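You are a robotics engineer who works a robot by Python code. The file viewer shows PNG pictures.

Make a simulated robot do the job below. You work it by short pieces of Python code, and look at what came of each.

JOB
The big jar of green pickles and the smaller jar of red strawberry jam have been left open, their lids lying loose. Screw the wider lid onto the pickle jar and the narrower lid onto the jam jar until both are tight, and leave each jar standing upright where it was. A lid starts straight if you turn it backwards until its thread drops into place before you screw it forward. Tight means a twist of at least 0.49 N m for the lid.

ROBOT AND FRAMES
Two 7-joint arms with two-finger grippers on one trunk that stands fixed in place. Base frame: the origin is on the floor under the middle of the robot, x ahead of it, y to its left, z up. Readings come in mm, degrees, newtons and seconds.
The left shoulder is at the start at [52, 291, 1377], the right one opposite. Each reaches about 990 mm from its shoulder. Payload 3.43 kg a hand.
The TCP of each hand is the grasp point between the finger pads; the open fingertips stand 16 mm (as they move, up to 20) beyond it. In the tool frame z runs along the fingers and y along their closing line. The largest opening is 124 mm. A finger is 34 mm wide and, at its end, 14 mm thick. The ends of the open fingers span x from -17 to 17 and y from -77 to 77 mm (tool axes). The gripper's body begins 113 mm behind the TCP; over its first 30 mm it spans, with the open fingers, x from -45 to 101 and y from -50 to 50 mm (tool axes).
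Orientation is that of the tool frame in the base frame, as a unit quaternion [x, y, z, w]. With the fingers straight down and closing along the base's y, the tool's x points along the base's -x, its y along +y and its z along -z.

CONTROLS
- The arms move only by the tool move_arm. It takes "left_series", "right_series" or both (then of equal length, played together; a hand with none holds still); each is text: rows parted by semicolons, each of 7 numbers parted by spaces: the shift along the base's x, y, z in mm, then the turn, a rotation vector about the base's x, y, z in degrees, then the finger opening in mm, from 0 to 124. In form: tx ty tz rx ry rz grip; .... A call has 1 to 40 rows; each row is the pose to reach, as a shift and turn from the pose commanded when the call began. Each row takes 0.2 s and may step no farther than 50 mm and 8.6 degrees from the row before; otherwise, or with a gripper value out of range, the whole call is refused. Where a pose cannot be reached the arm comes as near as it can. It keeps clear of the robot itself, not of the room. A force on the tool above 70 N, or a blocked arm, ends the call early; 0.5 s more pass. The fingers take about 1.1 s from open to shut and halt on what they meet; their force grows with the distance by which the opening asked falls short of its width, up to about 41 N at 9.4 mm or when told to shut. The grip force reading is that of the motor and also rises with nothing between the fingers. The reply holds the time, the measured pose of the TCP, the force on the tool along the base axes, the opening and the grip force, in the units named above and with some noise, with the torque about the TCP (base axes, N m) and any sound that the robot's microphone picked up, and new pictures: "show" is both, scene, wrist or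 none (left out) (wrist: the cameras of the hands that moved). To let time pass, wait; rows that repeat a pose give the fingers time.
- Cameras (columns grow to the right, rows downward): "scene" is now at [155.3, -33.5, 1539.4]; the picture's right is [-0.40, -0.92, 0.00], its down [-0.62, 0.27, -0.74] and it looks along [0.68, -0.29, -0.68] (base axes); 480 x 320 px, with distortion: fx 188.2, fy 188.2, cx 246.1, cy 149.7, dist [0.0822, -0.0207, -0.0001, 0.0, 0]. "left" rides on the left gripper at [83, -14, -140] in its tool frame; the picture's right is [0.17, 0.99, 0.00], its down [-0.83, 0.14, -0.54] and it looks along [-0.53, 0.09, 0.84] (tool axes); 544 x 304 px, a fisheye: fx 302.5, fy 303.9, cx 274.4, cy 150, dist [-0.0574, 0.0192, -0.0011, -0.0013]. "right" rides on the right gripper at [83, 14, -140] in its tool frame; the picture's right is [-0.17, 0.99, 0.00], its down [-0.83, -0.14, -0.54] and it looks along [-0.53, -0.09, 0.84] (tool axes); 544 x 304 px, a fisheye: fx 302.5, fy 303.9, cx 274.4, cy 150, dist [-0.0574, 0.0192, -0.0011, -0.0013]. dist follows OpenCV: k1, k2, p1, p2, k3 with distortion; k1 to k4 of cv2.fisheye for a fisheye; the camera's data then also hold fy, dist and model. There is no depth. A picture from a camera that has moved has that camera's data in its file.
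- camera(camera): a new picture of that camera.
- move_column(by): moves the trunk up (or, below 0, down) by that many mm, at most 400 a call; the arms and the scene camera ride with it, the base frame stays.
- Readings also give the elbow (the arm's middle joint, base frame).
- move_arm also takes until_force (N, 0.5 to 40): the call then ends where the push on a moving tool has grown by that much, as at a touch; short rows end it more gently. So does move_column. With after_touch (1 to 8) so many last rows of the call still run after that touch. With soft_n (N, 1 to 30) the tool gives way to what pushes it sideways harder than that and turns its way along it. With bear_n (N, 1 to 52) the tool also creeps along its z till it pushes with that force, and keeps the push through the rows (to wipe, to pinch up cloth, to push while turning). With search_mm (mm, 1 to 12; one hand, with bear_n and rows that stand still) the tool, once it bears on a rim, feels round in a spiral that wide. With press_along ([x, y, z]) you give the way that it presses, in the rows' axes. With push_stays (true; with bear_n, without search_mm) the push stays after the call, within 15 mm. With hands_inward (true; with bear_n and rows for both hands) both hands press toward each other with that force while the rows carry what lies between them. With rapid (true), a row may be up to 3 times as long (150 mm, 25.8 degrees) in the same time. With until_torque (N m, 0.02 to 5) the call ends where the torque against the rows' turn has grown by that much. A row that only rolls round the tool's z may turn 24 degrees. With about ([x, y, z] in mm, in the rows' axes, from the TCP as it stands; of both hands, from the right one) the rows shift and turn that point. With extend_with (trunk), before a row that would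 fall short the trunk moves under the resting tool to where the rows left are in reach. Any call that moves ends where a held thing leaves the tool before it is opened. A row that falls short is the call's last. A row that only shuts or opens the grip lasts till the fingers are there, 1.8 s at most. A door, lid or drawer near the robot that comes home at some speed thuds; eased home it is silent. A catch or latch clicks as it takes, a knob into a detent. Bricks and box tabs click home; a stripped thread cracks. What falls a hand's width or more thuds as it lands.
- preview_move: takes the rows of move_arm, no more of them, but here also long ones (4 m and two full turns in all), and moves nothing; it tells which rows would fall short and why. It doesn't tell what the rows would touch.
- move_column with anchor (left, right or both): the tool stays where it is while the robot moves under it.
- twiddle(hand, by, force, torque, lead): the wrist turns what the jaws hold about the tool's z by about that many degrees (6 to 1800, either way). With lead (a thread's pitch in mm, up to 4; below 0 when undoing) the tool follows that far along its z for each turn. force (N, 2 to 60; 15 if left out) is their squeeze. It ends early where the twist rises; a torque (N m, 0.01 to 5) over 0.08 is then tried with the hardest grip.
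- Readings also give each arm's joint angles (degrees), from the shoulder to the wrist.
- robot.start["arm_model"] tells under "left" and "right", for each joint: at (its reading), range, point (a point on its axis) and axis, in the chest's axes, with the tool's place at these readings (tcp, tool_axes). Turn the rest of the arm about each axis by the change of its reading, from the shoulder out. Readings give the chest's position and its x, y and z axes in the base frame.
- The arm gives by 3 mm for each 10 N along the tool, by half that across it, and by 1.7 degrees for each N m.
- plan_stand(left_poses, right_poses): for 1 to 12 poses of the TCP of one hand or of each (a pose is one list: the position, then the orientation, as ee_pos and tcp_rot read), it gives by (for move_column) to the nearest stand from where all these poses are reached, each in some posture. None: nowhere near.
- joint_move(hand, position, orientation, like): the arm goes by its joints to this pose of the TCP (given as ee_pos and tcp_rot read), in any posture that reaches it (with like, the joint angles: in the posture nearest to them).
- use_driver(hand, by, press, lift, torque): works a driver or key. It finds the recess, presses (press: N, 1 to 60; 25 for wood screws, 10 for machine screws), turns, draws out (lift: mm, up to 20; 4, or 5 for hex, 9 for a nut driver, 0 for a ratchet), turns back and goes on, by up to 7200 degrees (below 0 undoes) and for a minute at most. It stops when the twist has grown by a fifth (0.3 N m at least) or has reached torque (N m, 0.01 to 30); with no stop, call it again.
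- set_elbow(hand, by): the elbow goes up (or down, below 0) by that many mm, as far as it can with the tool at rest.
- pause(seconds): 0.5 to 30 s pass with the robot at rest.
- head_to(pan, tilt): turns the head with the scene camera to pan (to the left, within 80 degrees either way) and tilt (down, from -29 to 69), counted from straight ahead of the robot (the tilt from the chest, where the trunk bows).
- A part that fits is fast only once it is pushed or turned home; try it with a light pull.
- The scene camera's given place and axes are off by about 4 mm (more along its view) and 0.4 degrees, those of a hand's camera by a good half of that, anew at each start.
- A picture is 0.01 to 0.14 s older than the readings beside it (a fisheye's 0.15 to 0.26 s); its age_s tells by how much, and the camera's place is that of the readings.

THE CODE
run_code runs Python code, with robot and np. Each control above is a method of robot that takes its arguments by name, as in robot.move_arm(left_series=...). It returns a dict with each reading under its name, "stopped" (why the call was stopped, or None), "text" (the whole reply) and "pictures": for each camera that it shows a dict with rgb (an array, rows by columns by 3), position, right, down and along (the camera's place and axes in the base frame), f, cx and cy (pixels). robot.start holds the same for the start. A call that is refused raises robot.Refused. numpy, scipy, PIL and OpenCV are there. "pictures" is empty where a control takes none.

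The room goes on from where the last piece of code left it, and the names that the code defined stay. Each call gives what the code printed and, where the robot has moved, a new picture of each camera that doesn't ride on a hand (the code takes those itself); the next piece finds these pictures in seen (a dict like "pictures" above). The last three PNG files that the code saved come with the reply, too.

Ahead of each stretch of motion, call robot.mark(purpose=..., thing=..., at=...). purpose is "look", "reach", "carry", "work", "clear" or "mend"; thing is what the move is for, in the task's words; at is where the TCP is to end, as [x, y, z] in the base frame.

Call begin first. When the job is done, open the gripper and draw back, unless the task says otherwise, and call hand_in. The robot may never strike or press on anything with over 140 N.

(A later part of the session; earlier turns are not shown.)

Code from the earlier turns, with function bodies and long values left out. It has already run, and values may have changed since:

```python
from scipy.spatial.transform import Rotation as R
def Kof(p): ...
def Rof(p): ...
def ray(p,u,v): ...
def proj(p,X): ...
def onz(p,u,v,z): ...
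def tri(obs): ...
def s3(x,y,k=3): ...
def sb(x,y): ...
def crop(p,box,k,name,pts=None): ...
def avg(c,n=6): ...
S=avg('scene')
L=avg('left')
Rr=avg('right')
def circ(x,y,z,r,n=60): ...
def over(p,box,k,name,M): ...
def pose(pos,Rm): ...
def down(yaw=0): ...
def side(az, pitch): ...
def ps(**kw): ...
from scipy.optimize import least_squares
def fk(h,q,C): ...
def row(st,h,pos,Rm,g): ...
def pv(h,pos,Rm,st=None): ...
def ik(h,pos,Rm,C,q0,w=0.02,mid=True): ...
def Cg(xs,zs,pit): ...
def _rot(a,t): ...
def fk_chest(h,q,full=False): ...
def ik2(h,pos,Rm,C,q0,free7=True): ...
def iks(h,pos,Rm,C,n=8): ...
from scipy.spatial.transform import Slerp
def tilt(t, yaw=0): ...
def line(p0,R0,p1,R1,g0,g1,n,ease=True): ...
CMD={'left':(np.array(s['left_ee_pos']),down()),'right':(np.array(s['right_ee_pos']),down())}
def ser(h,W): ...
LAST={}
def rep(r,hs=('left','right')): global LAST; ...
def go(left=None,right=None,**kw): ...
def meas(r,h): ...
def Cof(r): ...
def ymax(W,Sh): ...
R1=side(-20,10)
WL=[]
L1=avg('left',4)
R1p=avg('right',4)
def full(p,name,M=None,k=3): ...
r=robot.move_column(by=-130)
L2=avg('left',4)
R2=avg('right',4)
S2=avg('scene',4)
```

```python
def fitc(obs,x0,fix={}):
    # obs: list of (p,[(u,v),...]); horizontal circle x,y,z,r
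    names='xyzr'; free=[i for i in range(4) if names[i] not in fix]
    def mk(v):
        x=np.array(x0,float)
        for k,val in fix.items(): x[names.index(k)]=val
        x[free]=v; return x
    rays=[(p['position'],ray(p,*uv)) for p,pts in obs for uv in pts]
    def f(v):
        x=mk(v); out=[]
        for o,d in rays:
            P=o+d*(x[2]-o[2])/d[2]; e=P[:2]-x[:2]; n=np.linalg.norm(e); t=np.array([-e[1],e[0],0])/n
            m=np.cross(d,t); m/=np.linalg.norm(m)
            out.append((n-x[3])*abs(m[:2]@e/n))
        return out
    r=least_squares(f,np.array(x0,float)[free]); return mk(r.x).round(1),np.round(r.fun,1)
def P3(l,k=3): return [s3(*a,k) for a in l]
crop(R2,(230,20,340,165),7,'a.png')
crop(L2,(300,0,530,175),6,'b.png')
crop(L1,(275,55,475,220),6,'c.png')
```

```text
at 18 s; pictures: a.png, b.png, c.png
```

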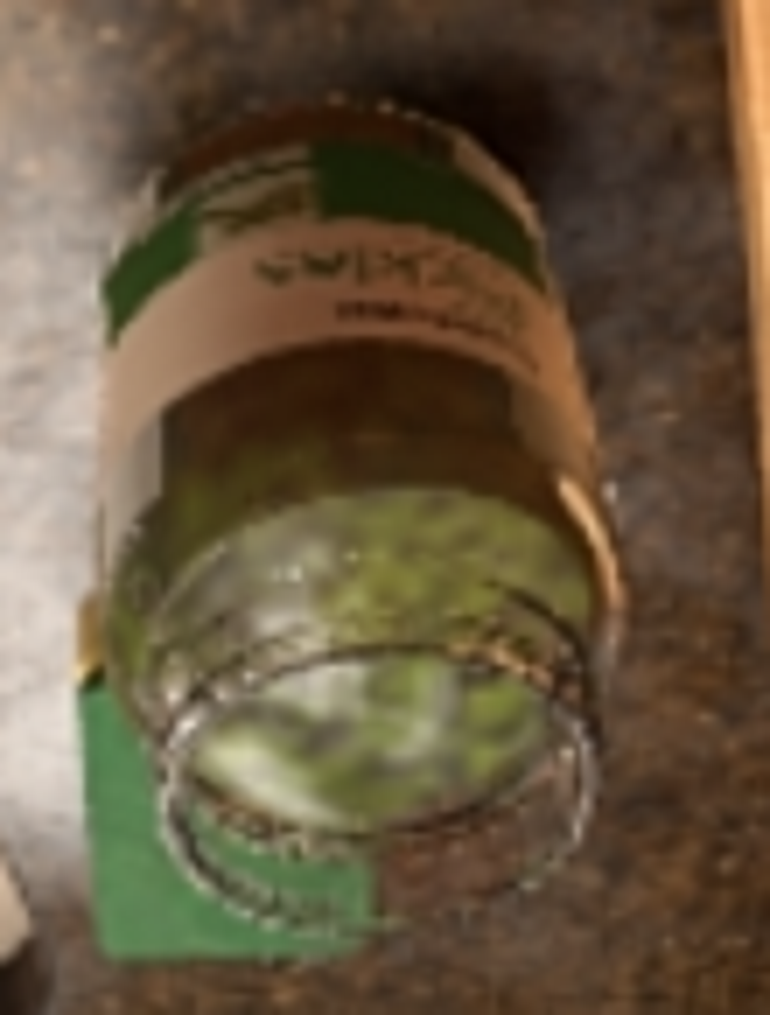

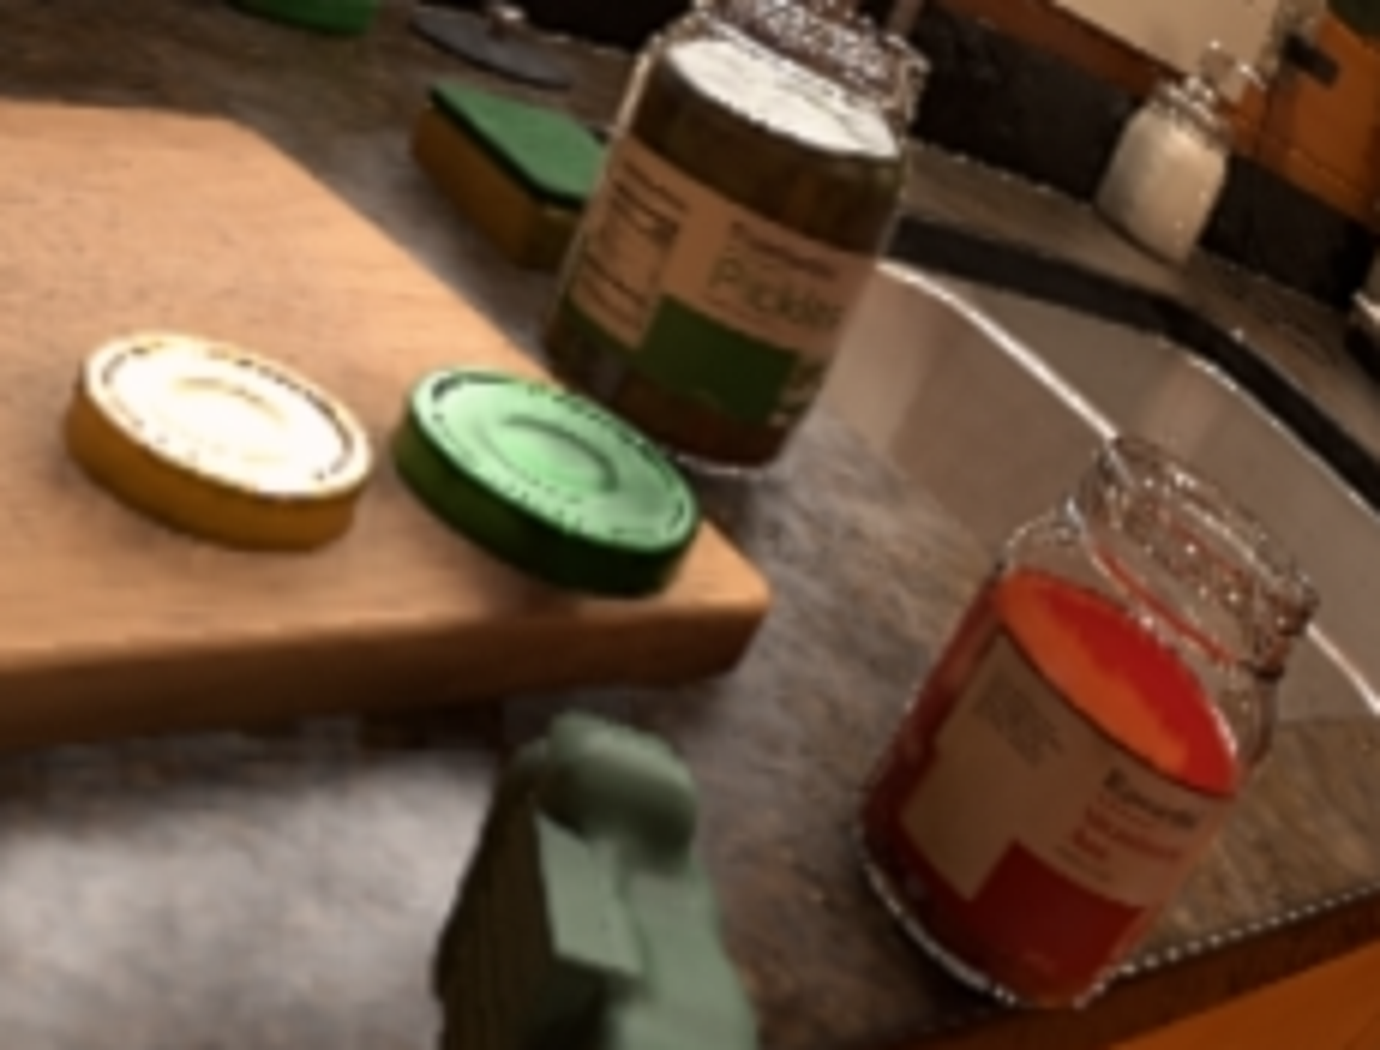

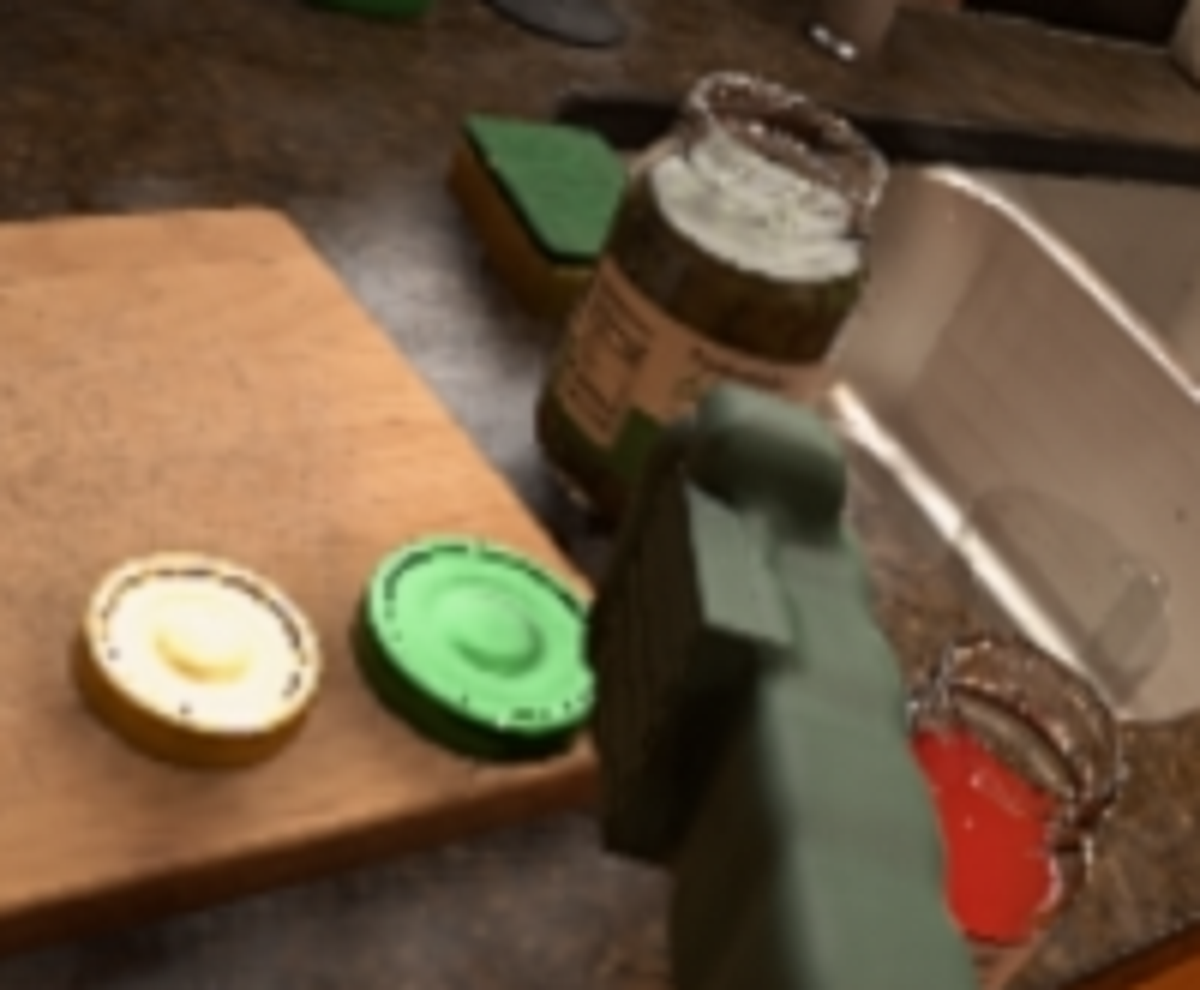

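```python
def B(box,k,l): return [(box[0]+(x+.5)/k-.5,box[1]+(y+.5)/k-.5) for x,y in l]
bR2=(230,20);bL2=(300,0);bL1=(275,55)
VIEW={'L0':('left',L),'L1':('left',L1),'L2':('left',L2),'R0':('right',Rr),'R1':('right',R1p),'R2':('right',R2),'S0':('scene',S),'S2':('scene',S2)}
CIR={
'prim':([830,-345,1047,31],[('R2',B(bR2,7,[(158,790),(190,705),(290,650),(400,636),(510,655),(580,710),(598,790),(560,870),(450,922),(330,942),(230,920),(175,860)])),
   ('R1',P3([(755,175),(775,133),(830,116),(885,132),(903,175),(880,219),(825,237),(775,220)])),
   ('L1',B(bL1,6,[(686,100),(730,72),(800,93),(860,132),(887,175)]))]),
'gold':([748,-136,945,30],[('L2',B(bL2,6,[(80,372),(110,340),(170,333),(250,353),(330,395),(372,455),(345,490),(280,497),(200,478),(120,432)])),
   ('L1',B(bL1,6,[(83,630),(110,575),(180,552),(260,575),(315,640),(305,705),(230,736),(160,722),(105,680)])),
   ('R2',P3([(1262,25),(1277,65),(1315,81),(1355,66),(1379,25)])),
   ('L0',B((50,110),7,[(738,625),(760,585),(810,571),(870,595),(912,660),(895,700),(845,712),(780,690)]))]),
'green':([742,-215,945,35],[('L2',B(bL2,6,[(408,405),(430,374),(490,370),(580,397),(660,450),(699,515),(670,550),(610,550),(520,515),(440,460)])),
   ('L1',B(bL1,6,[(367,600),(390,555),(450,536),(520,555),(580,600),(560,730),(500,735),(440,710),(385,660)])),
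   ('R2',P3([(1062,20),(1085,58),(1140,78),(1195,62),(1226,15)]))]),
'jrim':([630,-285,1015,27],[('L2',B(bL2,6,[(1112,437),(1170,455),(1240,505),(1295,565),(1316,605)])),
   ('L1',B(bL1,6,[(945,655),(990,635),(1050,655),(1100,705),(1123,770)])),
   ('L0',B((50,110),7,[(192,370),(205,425),(250,465),(305,480),(215,330)])),
   ('S0',B((195,105),12,[(657,610),(690,570),(740,558),(795,578),(820,620)]))]),
'goldb':([748,-136,933,30],[('L2',B(bL2,6,[(67,440),(110,490),(190,532),(280,548),(340,532)])),('L1',B(bL1,6,[(78,680),(120,735),(200,766),(270,752)])),('R0',B((320,130),7,[(910,220),(945,165),(1010,133)]))]),
'greenb':([742,-215,933,35],[('L2',B(bL2,6,[(393,460),(440,520),(530,573),(620,597),(665,585)])),('L1',B(bL1,6,[(357,660),(410,725),(500,759),(560,750)]))]),
}
PTS={
'sponge_far_l':[('R1',s3(835,309)),('R2',s3(849,467)),('L1',B(bL1,6,[(468,119)])[0]),('L2',B(bL2,6,[(432,86)])[0]),('R0',B((320,130),7,[(264,915)])[0])],
'sponge_far_r':[('R1',s3(737,309)),('R2',s3(734,469)),('R0',B((320,130),7,[(87,925)])[0])],
'redcap':[('R1',s3(1077,437)),('R2',s3(1117,583)),('L1',s3(801,105)),('S2',s3(607,268)),('S0',s3(612,328))],
'knob':[('L0',s3(514,324)),('R0',s3(1269,204)),('L1',s3(1010,872)),('L2',s3(1112,738)),('S2',s3(714,590)),('S0',s3(703,615))],
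'knob2':[('L0',s3(578,235)),('R0',s3(1168,133)),('L2',s3(960,892)),('S2',s3(717,673)),('S0',s3(708,684))],
'stop':[('R1',s3(658,482)),('R2',s3(651,621)),('R0',s3(888,895)),('L1',s3(1106,148)),('S0',s3(763,306))],
'bottlecap':[('R1',s3(818,694)),('R2',s3(828,879)),('S2',s3(719,141)),('S0',s3(710,218))],
'goldc':[('L0',s3(503,603)),('L1',s3(925,487)),('L2',s3(1012,209)),('R0',s3(1387,488)),('R2',s3(1320,25)),('S2',s3(642,426)),('S0',s3(642,478))],
}
def corr(p,c):
    Rc=Rof(p); U,_,Vt=np.linalg.svd(Rc); Rc=U@Vt
    q=dict(p); q['position']=p['position']+Rc@c[:3]; Rn=Rc@R.from_rotvec(c[3:],degrees=True).as_matrix()
    q['right'],q['down'],q['along']=Rn.T; return q
def cres(p,nr,x):
    out=[]
    for n_ in nr:
        d=Rof(p)@n_; o=p['position']; dist=(x[2]-o[2])/d[2]; P=o+d*dist; e=P[:2]-x[:2]; n=np.linalg.norm(e); t=np.array([-e[1],e[0],0])/n
        m=np.cross(d,t); m/=np.linalg.norm(m); out.append((n-x[3])*abs(m[:2]@e/n)/dist*p['f'])
    return out
def nrays(p,pts): return [np.linalg.inv(Rof(p))@ray(p,*uv) for uv in pts]
def bundle(VIEW,CIR,PTS,ties=[('gold','goldb'),('green','greenb')],extra=None):
    cams=['left','right','scene']; vn=list(VIEW); cn=list(CIR); pn=list(PTS)
    NR={c:[(v,nrays(VIEW[v][1],pts)) for v,pts in CIR[c][1]] for c in cn}
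    x0=np.r_[np.zeros(18+6*len(vn)),np.ravel([CIR[c][0] for c in cn]),np.ravel([tri([(VIEW[v][1],*uv) for v,uv in PTS[p]])[0] for p in pn])]
    def un(x):
        cc=dict(zip(cams,x[:18].reshape(3,6))); i=18; vc=dict(zip(vn,x[i:i+6*len(vn)].reshape(-1,6))); i+=6*len(vn)
        ci=dict(zip(cn,x[i:i+4*len(cn)].reshape(-1,4))); i+=4*len(cn); return cc,vc,ci,dict(zip(pn,x[i:].reshape(-1,3)))
    def f(x):
        cc,vc,ci,pp=un(x); V={v:corr(VIEW[v][1],cc[VIEW[v][0]]+vc[v]) for v in vn}; o=[]
        for c in cams: o+=list(cc[c]/(np.array([3,3,5,.35,.35,.35]) if c=='scene' else np.array([1.8,1.8,3,.22,.22,.22])))
        for v in vn: o+=list(vc[v]/np.array([.5,.5,.5,.07,.07,.07]))
        for c in cn:
            for v,nr in NR[c]: o+=list(np.array(cres(V[v],nr,ci[c]))/0.7)
        for p in pn:
            for v,uv in PTS[p]: o+=list((proj(V[v],pp[p])[0]-uv)/0.6)
        for a,b in ties: o+=list((ci[a]-ci[b])[[0,1,3]]/np.array([.1,.1,1.]))
        if extra: o+=list(extra(cc,ci,pp))
        return np.array(o)
    r=least_squares(f,x0,loss='soft_l1',f_scale=1.5); print('rms',np.sqrt(np.mean(r.fun**2)),'max',np.abs(r.fun).max())
    return un(r.x)
cc,vc,ci,pp=bundle(VIEW,CIR,PTS)
for d in(cc,ci,pp):
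    for k,v in d.items(): print(k,v.round(2))
```

```text
rms 0.6118841877172456 max 3.0551834364094717
left [ 1.68  0.64  4.29 -0.23  0.01  0.02]
right [ 0.43  0.77 -2.49  0.07  0.09  0.1 ]
scene [-0.5   0.24 -0.93  0.12  0.03 -0.27]
prim [ 827.16 -344.63 1045.62   33.3 ]
gold [ 747.08 -133.21  949.53   29.5 ]
green [ 737.55 -212.85  948.62   34.79]
jrim [ 630.31 -283.26 1016.51   26.97]
goldb [ 747.09 -133.21  937.83   29.14]
greenb [ 737.56 -212.85  937.09   34.1 ]
sponge_far_l [ 997.71 -360.65  945.88]
sponge_far_r [ 988.71 -423.2   943.71]
redcap [1150.97 -193.64  966.28]
knob [ 595.86 -167.83  788.99]
knob2 [ 596.24 -167.61  570.43]
stop [1170.15 -531.75  934.83]
bottlecap [1161.79 -409.25 1139.82]
goldc [ 748.39 -133.92  946.98]
at 18 s; pictures: none, as the robot has not moved
```

```python
def cor(p,c): return corr(p,cc[c])
cL2,cL1,cR2,cS2,cR0=cor(L2,'left'),cor(L1,'left'),cor(R2,'right'),cor(S2,'scene'),cor(Rr,'right')
for z in (910,915,920):
    print(z,'edge L2',[onz(cL2,*s3(*uv),z).round()[:2] for uv in [(800,640),(1050,587),(1500,470)]],'L1',[onz(cL1,*s3(*uv),z).round()[:2] for uv in [(800,845),(1100,760),(1400,632)]])
print('board bottom',[onz(cL2,*s3(*uv),915).round()[:2] for uv in [(520,427),(800,390),(1050,358),(1255,338)]])
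print('board top',[onz(cL2,*s3(*uv),937).round()[:2] for uv in [(520,380),(800,342),(1050,313),(1270,303)]])
M=[circ(827,-344.6,z,40) for z in(918,970,1015)]+[circ(827,-344.6,1045.6,33)]+[circ(630.3,-283.3,z,34) for z in (918,955,990)]+[circ(630.3,-283.3,1016.5,27)]
over(cR2,(230,20,340,165),7,'a.png',M);over(cL2,(300,0,530,175),6,'b.png',M)
Cw=Cof(LAST)
qr=np.array(LAST['right_joint angles']);ql=np.array(LAST['left_joint angles'])
for nm,h,pos,Rm in [('grasp','right',[827,-345,1005],tilt(20)),('set','right',[652,-120,1005],tilt(20,30)),('green','right',[738,-213,957],down(90)),('gold','right',[747,-133,957],down(90)),('screw','right',[652,-120,1055],down()),('jam','right',[630,-283,1025],down()),
  ('stage','left',[531,-35,1000],side(-35,10)),('stage','left',[540,-20,1000],side(-42,10)),('hold','left',[652,-120,970],side(-42,10)),('jam','left',[630,-283,955],side(-55,10))]:
    q,e,c=ik2(h,np.array(pos,float),Rm,Cw,qr if h=='right' else ql); print(nm,q.round(),round(e,1),round(c),fk(h,q,Cw)[2][3].round())
```

```text
910 edge L2 [array([604., -10.]), array([605., -87.]), array([ 604., -378.])] L1 [array([607., -30.]), array([ 606., -174.]), array([ 609., -422.])]
915 edge L2 [array([601.,  -9.]), array([602., -83.]), array([ 601., -367.])] L1 [array([605., -29.]), array([ 605., -170.]), array([ 607., -415.])]
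920 edge L2 [array([599.,  -7.]), array([599., -79.]), array([ 598., -355.])] L1 [array([604., -28.]), array([ 603., -167.]), array([ 606., -408.])]
board bottom [array([685.,  52.]), array([690., -36.]), array([ 696., -135.]), array([ 701., -254.])]
board top [array([681.,  51.]), array([687., -32.]), array([ 695., -125.]), array([ 699., -248.])]
grasp [ 135.   23. -114.   50.  -66.   12.  121.] 0.0 18 [ 444. -412. 1318.]
set [ 141.   24. -108.   99.  -64.    2.  136.] 0.0 20 [ 432. -419. 1355.]
green [ 136.    5. -130.   48.  -70.   36.   44.] 0.0 14 [ 463. -302. 1323.]
gold [ 134.   -8. -138.   36.  -68.   47.   48.] 0.0 9 [ 460. -216. 1303.]
screw [ 151.    6. -124.   74.  -69.   37.  156.] 0.0 15 [ 427. -302. 1422.]
jam [ 151.   27. -125.   88.  -71.   27.  147.] 0.0 13 [ 400. -445. 1405.]
stage [  59.   23.  -77.  130.   43.  -49. -170.] 0.0 14 [266. 414. 923.]
stage [  68.   34.  -78.  130.   24.  -44. -146.] 0.0 14 [296. 481. 979.]
hold [  77.   18.  -77.  102.   14.  -37. -134.] 0.0 41 [362. 377. 986.]
jam [  85.   -0.  -85.   81.    8.  -25. -126.] 0.0 23 [ 398.  258. 1017.]
at 18 s; pictures: a.png, b.png
```

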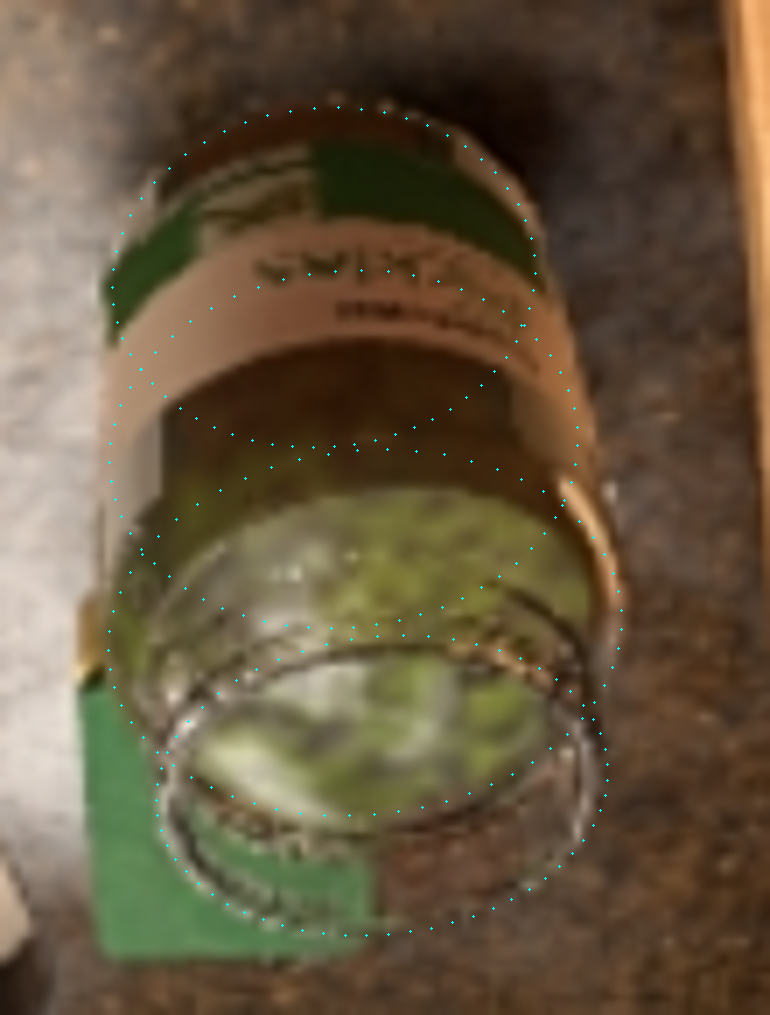

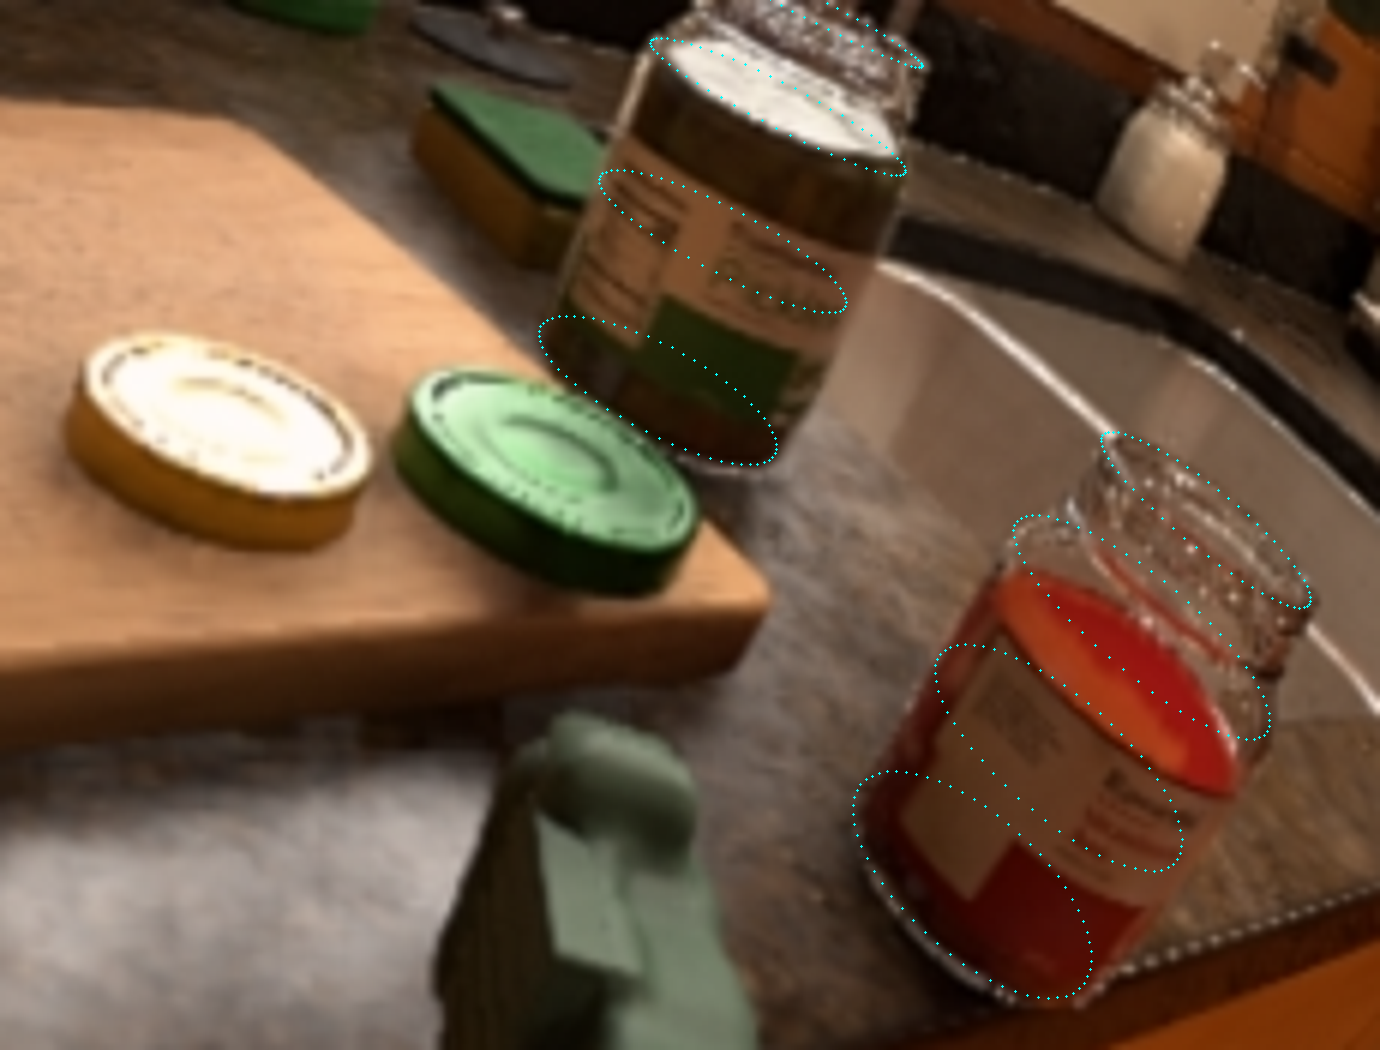

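```python
def bez(pts,R0,R1,g0,g1,n,rot=(0,1),gr=(0,1)):
    pts=np.array(pts,float); sl=Slerp([0,1],R.from_matrix([R0,R1])); out=[]
    def bz(t):
        q=pts.copy()
        while len(q)>1: q=q[:-1]*(1-t)+q[1:]*t
        return q[0]
    ts=np.linspace(0,1,200); P=np.array([bz(t) for t in ts]); sL=np.r_[0,np.cumsum(np.linalg.norm(np.diff(P,axis=0),axis=1))]
    for i in range(1,n+1):
        t=i/n; te=0.3*t+0.7*(3*t*t-2*t**3); p=bz(np.interp(te*sL[-1],sL,ts)) if sL[-1]>0 else pts[0]
        a=np.clip((t-rot[0])/(rot[1]-rot[0]),0,1); a=.6*a+.4*(3*a*a-2*a**3); b=np.clip((t-gr[0])/(gr[1]-gr[0]),0,1)
        out.append((p,sl(a).as_matrix(),g0+(g1-g0)*b))
    return out
def prev(left=None,right=None):
    a={}
    if left: a['left_series']=ser('left',left)
    if right: a['right_series']=ser('right',right)
    t=robot.preview_move(**a)['text']; print(t); return 'every row' in t
PICK=np.array([827.,-344.7,995]); SPOT=np.array([644.,-125])
WR=bez([CMD['right'][0],[775,-345,1115],PICK-60*tilt(20)[:,2],PICK],CMD['right'][1],tilt(20),124,112,10)
WL=bez([CMD['left'][0],[550,-10,992],[545,-50,990]],CMD['left'][1],side(-37,10),124,124,10)
if prev(WL,WR):
    robot.mark(purpose='reach',thing='pickle jar',at=list(PICK))
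    r=go(WL,WR); print(r['left_elbow'])
    R3=avg('right',3);L3=avg('left',3)
    M=[circ(827,-344.6,z,42.5) for z in(925,1010)]+[circ(827,-344.6,1045.6,33)]
    full(cor(R3,'right'),'a.png',M);full(cor(L3,'left'),'b.png',M+[circ(*SPOT,914,40)])
```

```text
every row is in reach
t 20.7 stopped None
left [545.0, -49.8, 989.2] z [ 0.784 -0.595 -0.179] F [-1.0, 0.0, 0.7] T [0.02, 0.06, -0.02] w 124.1 0.0 q [87.4, 24.3, -106.4, 125.7, 56.6, -51.7, -151.6]
right [826.9, -345.2, 993.3] z [ 0.343 -0.007 -0.939] F [-0.9, 0.3, -0.3] T [0.06, 0.02, -0.02] w 112.3 0.1 q [136.0, 22.5, -118.2, 51.7, -62.9, 14.0, 124.0]
[386.3, 420.3, 1031.1]
at 21 s; pictures: scene, a.png, b.png
```

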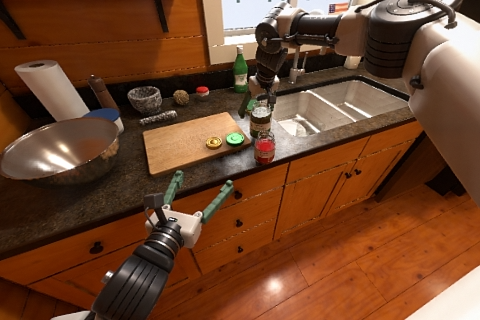

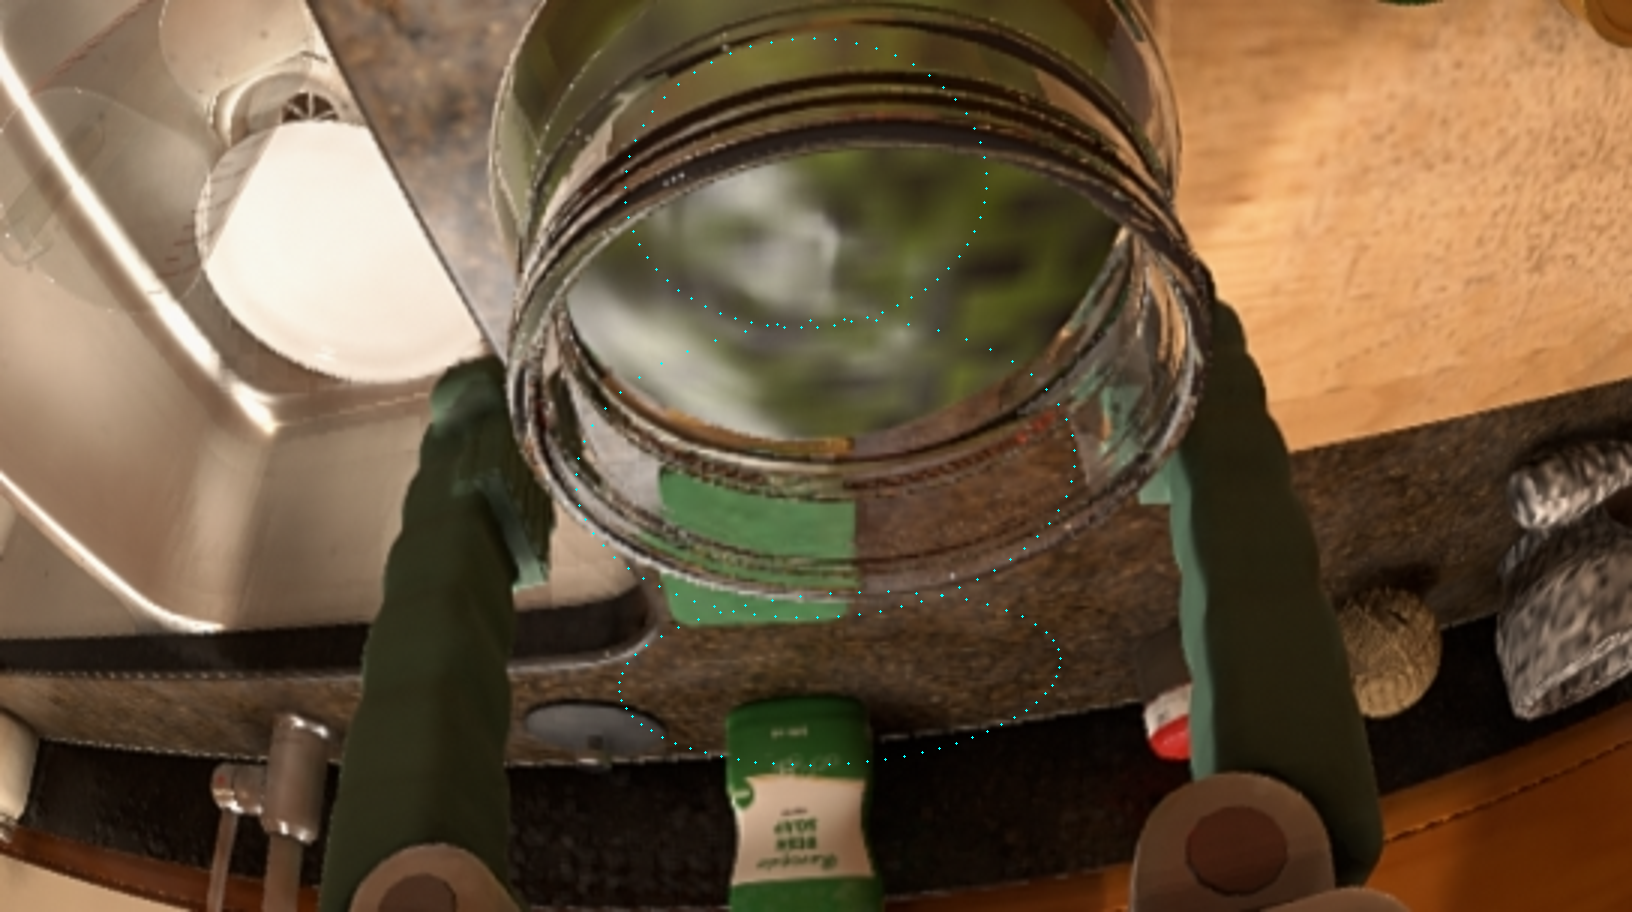

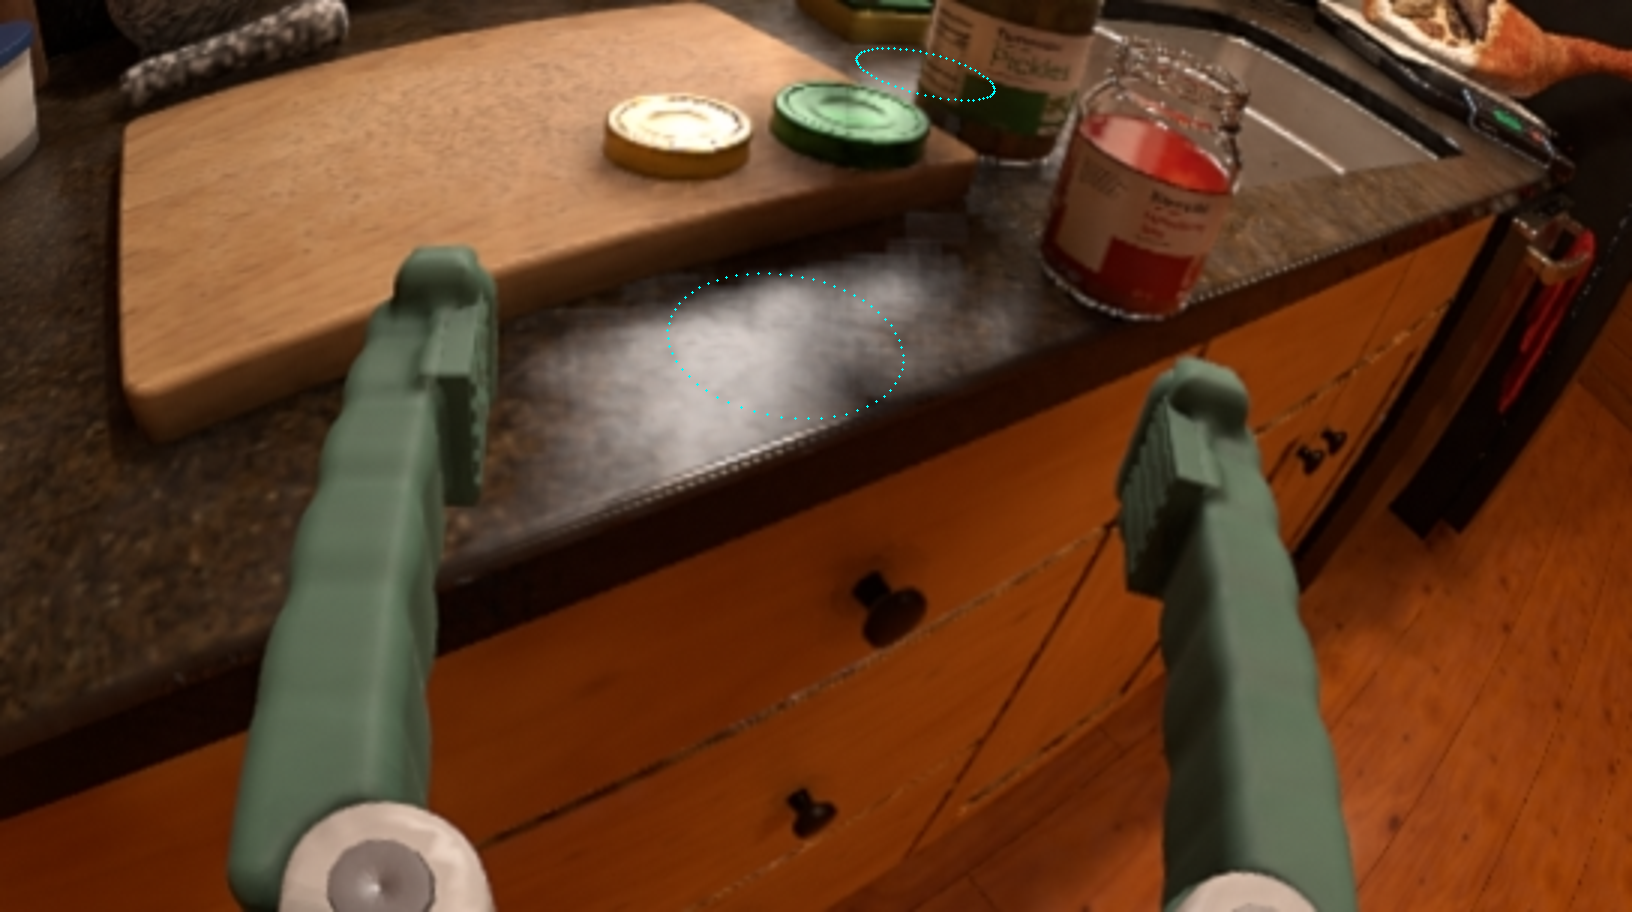

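```python
print(r['text'])
cR3,cL3=cor(R3,'right'),cor(L3,'left')
rim3=P3([(507,375),(530,285),(620,195),(750,138),(900,117),(1050,143),(1160,215),(1210,310),(1195,415),(1110,520),(980,583),(830,601),(680,585),(570,520),(520,445)])
print(fitc([(cR3,rim3)],[780,-345,1045,33],{'z':1045.6}))
print(fitc([(cR3,rim3)],[780,-345,1045,33]))
S3=avg('scene',3)
crop(S2,(200,80,300,180),9,'a.png');crop(S3,(200,80,300,180),9,'b.png')
R3b=avg('right',2); print(np.abs(R3b['rgb'].astype(float)-R3['rgb']).mean())
crop(cL3,(240,0,440,120),7,'c.png')
```

```text
time_s: 20.7
left_ee_pos: [545.0, -49.8, 989.2]
left_tcp_rot: [0.728, -0.244, 0.607, 0.205]
left_force: [-1.0, 0.0, 0.7]
left_ft_torque: [0.02, 0.06, -0.02]
left_gripper_width: 124.1
left_grasp_force: 0.0
left_joint angles: [87.4, 24.3, -106.4, 125.7, 56.6, -51.7, -151.6]
left_elbow: [386.3, 420.3, 1031.1]
right_ee_pos: [826.9, -345.2, 993.3]
right_tcp_rot: [0.003, 0.985, -0.003, 0.174]
right_force: [-0.9, 0.3, -0.3]
right_ft_torque: [0.06, 0.02, -0.02]
right_gripper_width: 112.3
right_grasp_force: 0.1
right_joint angles: [136.0, 22.5, -118.2, 51.7, -62.9, 14.0, 124.0]
right_elbow: [445.5, -413.7, 1318.7]
left joints allow a turn about the tool's z of: [20.0, -350.0]
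right joints allow a turn about the tool's z of: [60.0, -310.0]
trunk travel left (down, up): [-395.0, 196.0]
chest position: [70.6, 0.0, 1249.0]
chest axes: [[0.856, 0.0, -0.517], [0.0, 1.0, 0.0], [0.517, 0.0, 0.856]]
head pan, tilt: [-23.5, 42.6]
stops so far: 1
(array([ 765.2, -333.1, 1045.6,   32.7]), array([-0.2,  0.3,  0.1, -0.1, -0. ,  0.2,  0.1, -0.1, -0.3,  0.1,  0.2,
       -0.3,  0.5,  0.1, -0.3]))
(array([ 701.1, -329.6, 1096.8,    0. ]), array([-0.,  0., -0., -0., -0.,  0., -0., -0., -0.,  0.,  0., -0.,  0.,
        0., -0.]))
7.101814451109391
at 21 s; pictures: a.png, b.png, c.png
```

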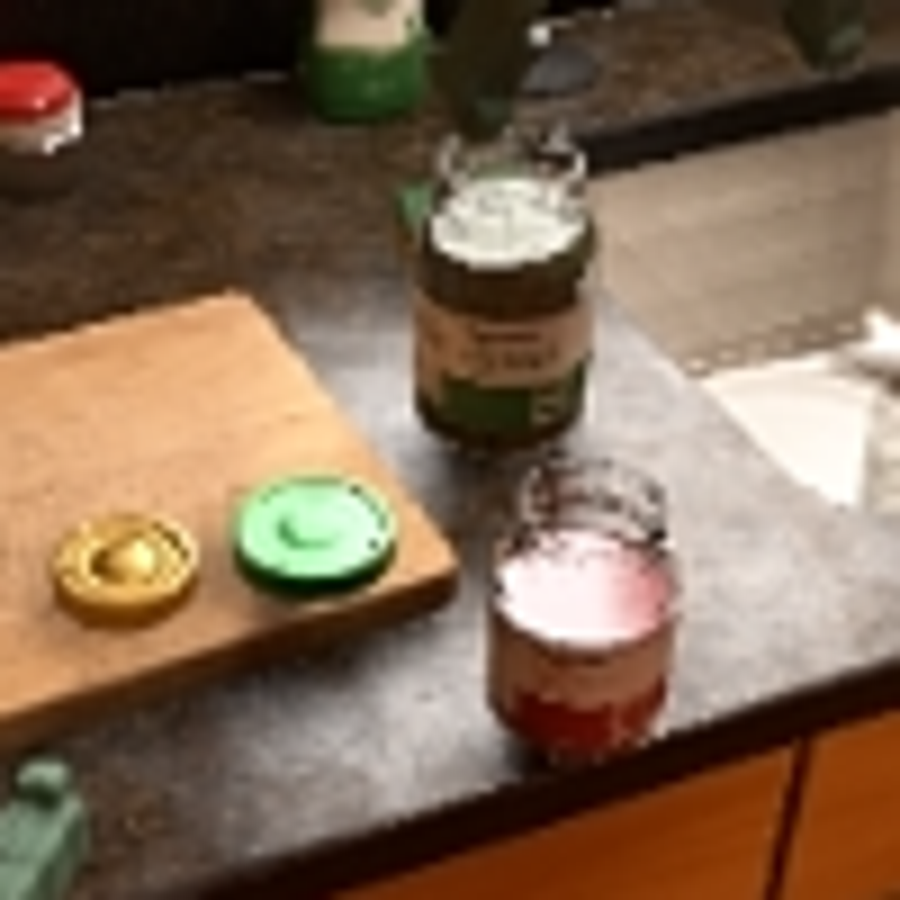

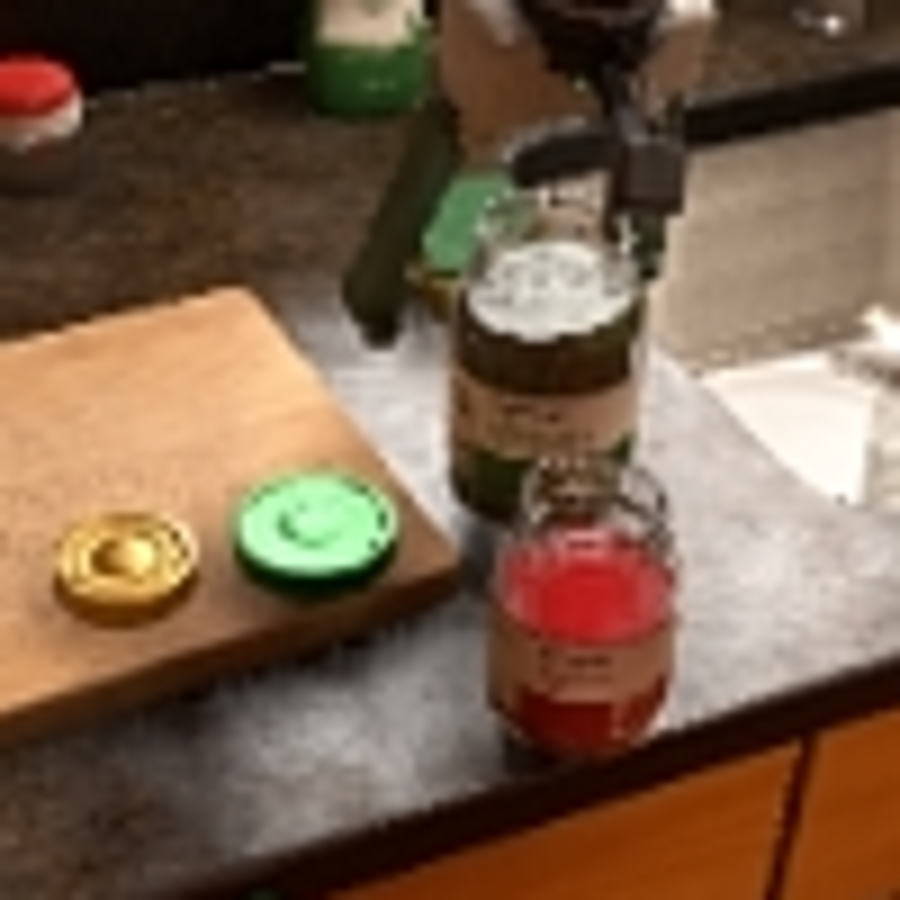

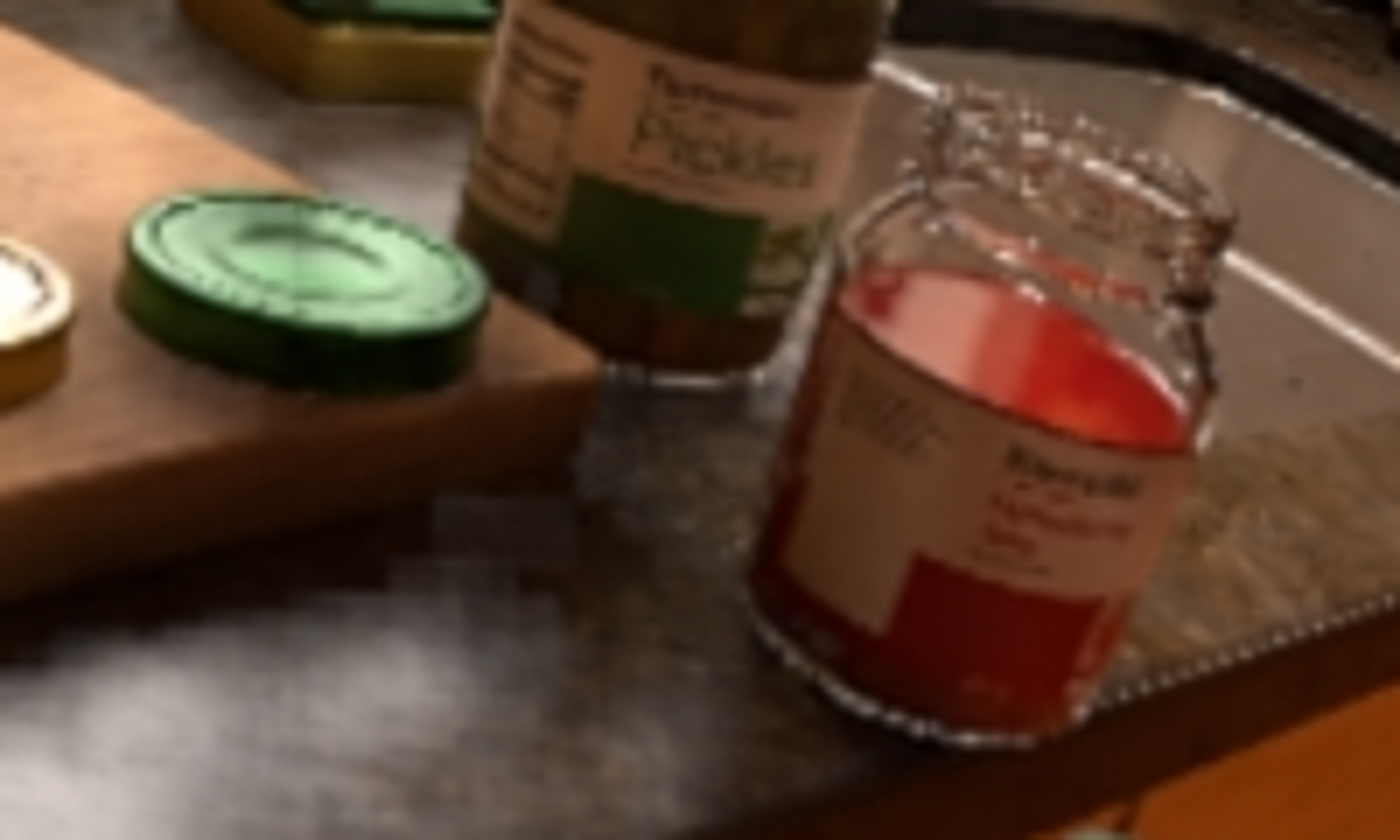

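```python
R3c=avg('right',3)
M=[circ(765.2,-333.1,1045.6,32.7),circ(765.2,-333.1,1010,42.5)]
full(cor(R3c,'right'),'a.png',M)
print(np.abs(R3b['rgb'].astype(float)-R3c['rgb']).mean())
over(cor(avg('left',2),'left'),(240,0,440,120),7,'b.png',[circ(765.2,-333.1,z,42.5) for z in (922,980)])
```

```text
7.503968733875129
at 21 s; pictures: a.png, b.png
```

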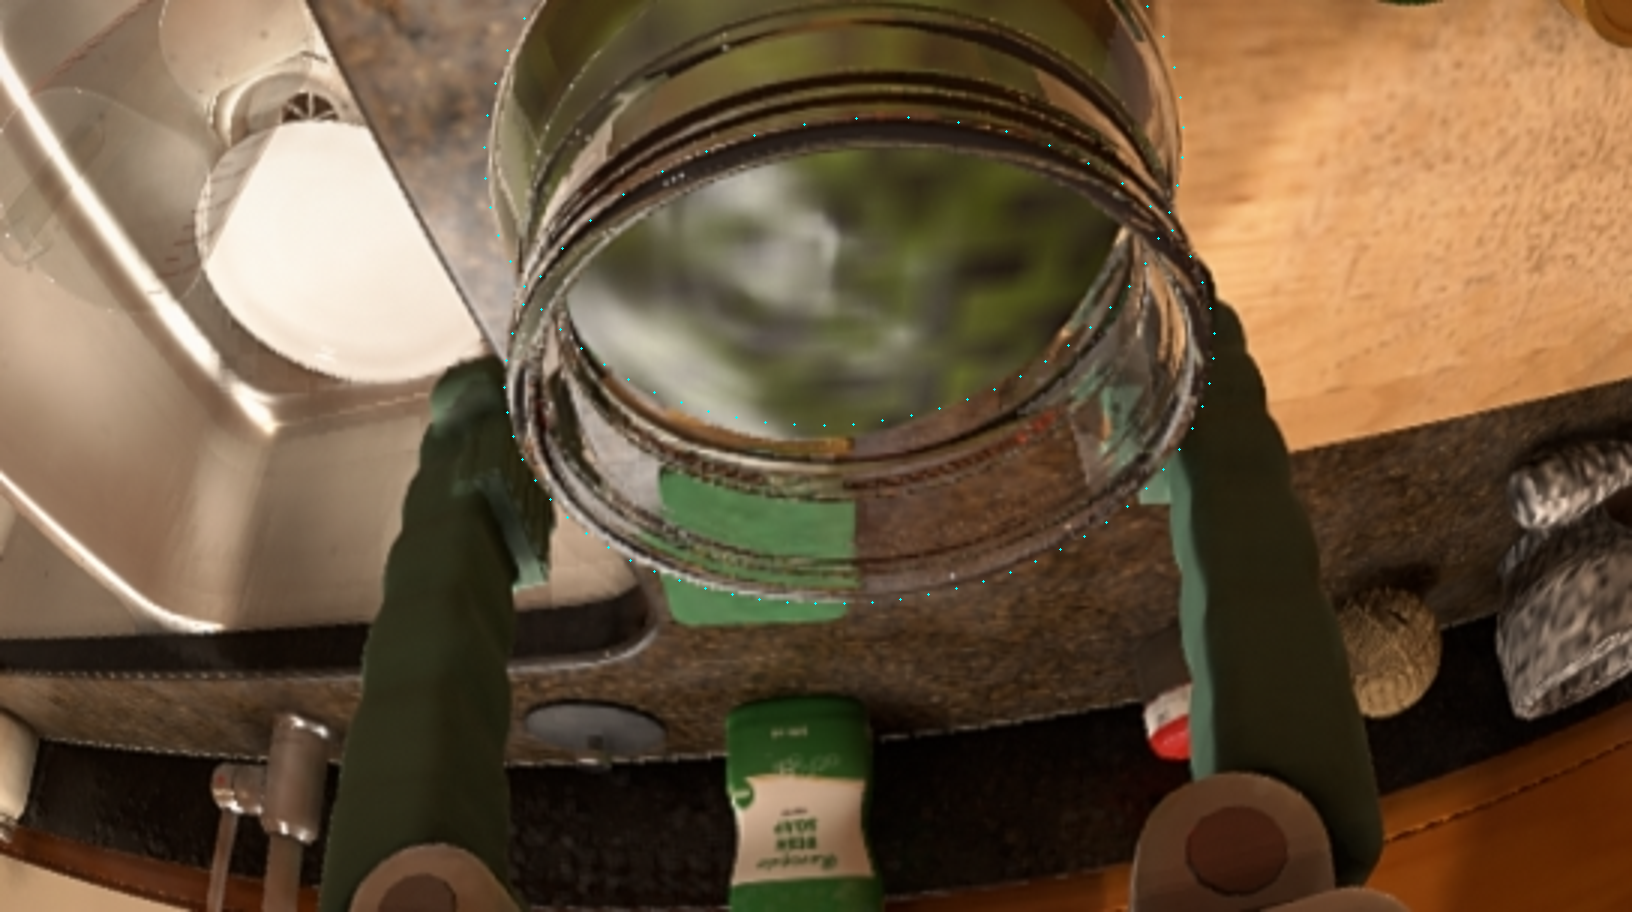

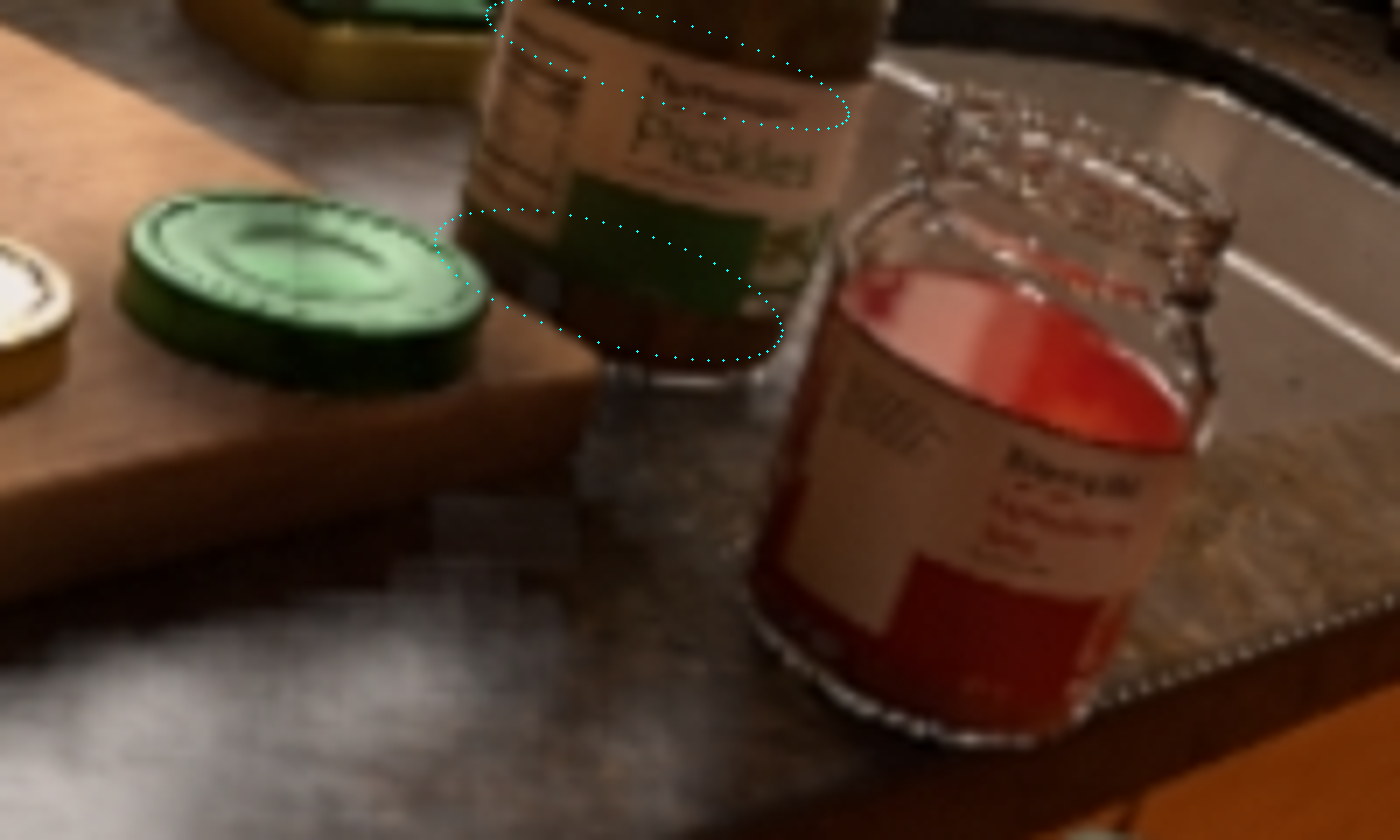

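```python
PICK2=np.array([764.5,-333.2,995])
WR=bez([CMD['right'][0],[812,-333,995],[790,-333,995],PICK2],tilt(20),tilt(20),112,112,5)
robot.mark(purpose='mend',thing='pickle jar',at=list(PICK2))
r=go(right=WR)
R4=avg('right',2)
full(cor(R4,'right'),'a.png',M)
```

```text
t 22.1 stopped None
left [544.9, -49.7, 989.2] z [ 0.784 -0.595 -0.179] F [-0.5, 0.5, 0.4] T [-0.02, -0.02, 0.01] w 124.1 0.0 q [87.3, 24.4, -106.3, 125.7, 56.5, -51.8, -151.6]
right [765.3, -332.4, 992.4] z [ 0.343 -0.004 -0.939] F [-1.4, 0.5, 0.3] T [-0.02, -0.03, 0.03] w 112.3 0.1 q [139.0, 32.2, -114.0, 74.9, -65.3, 4.3, 134.3]
at 22 s; pictures: scene, a.png
```

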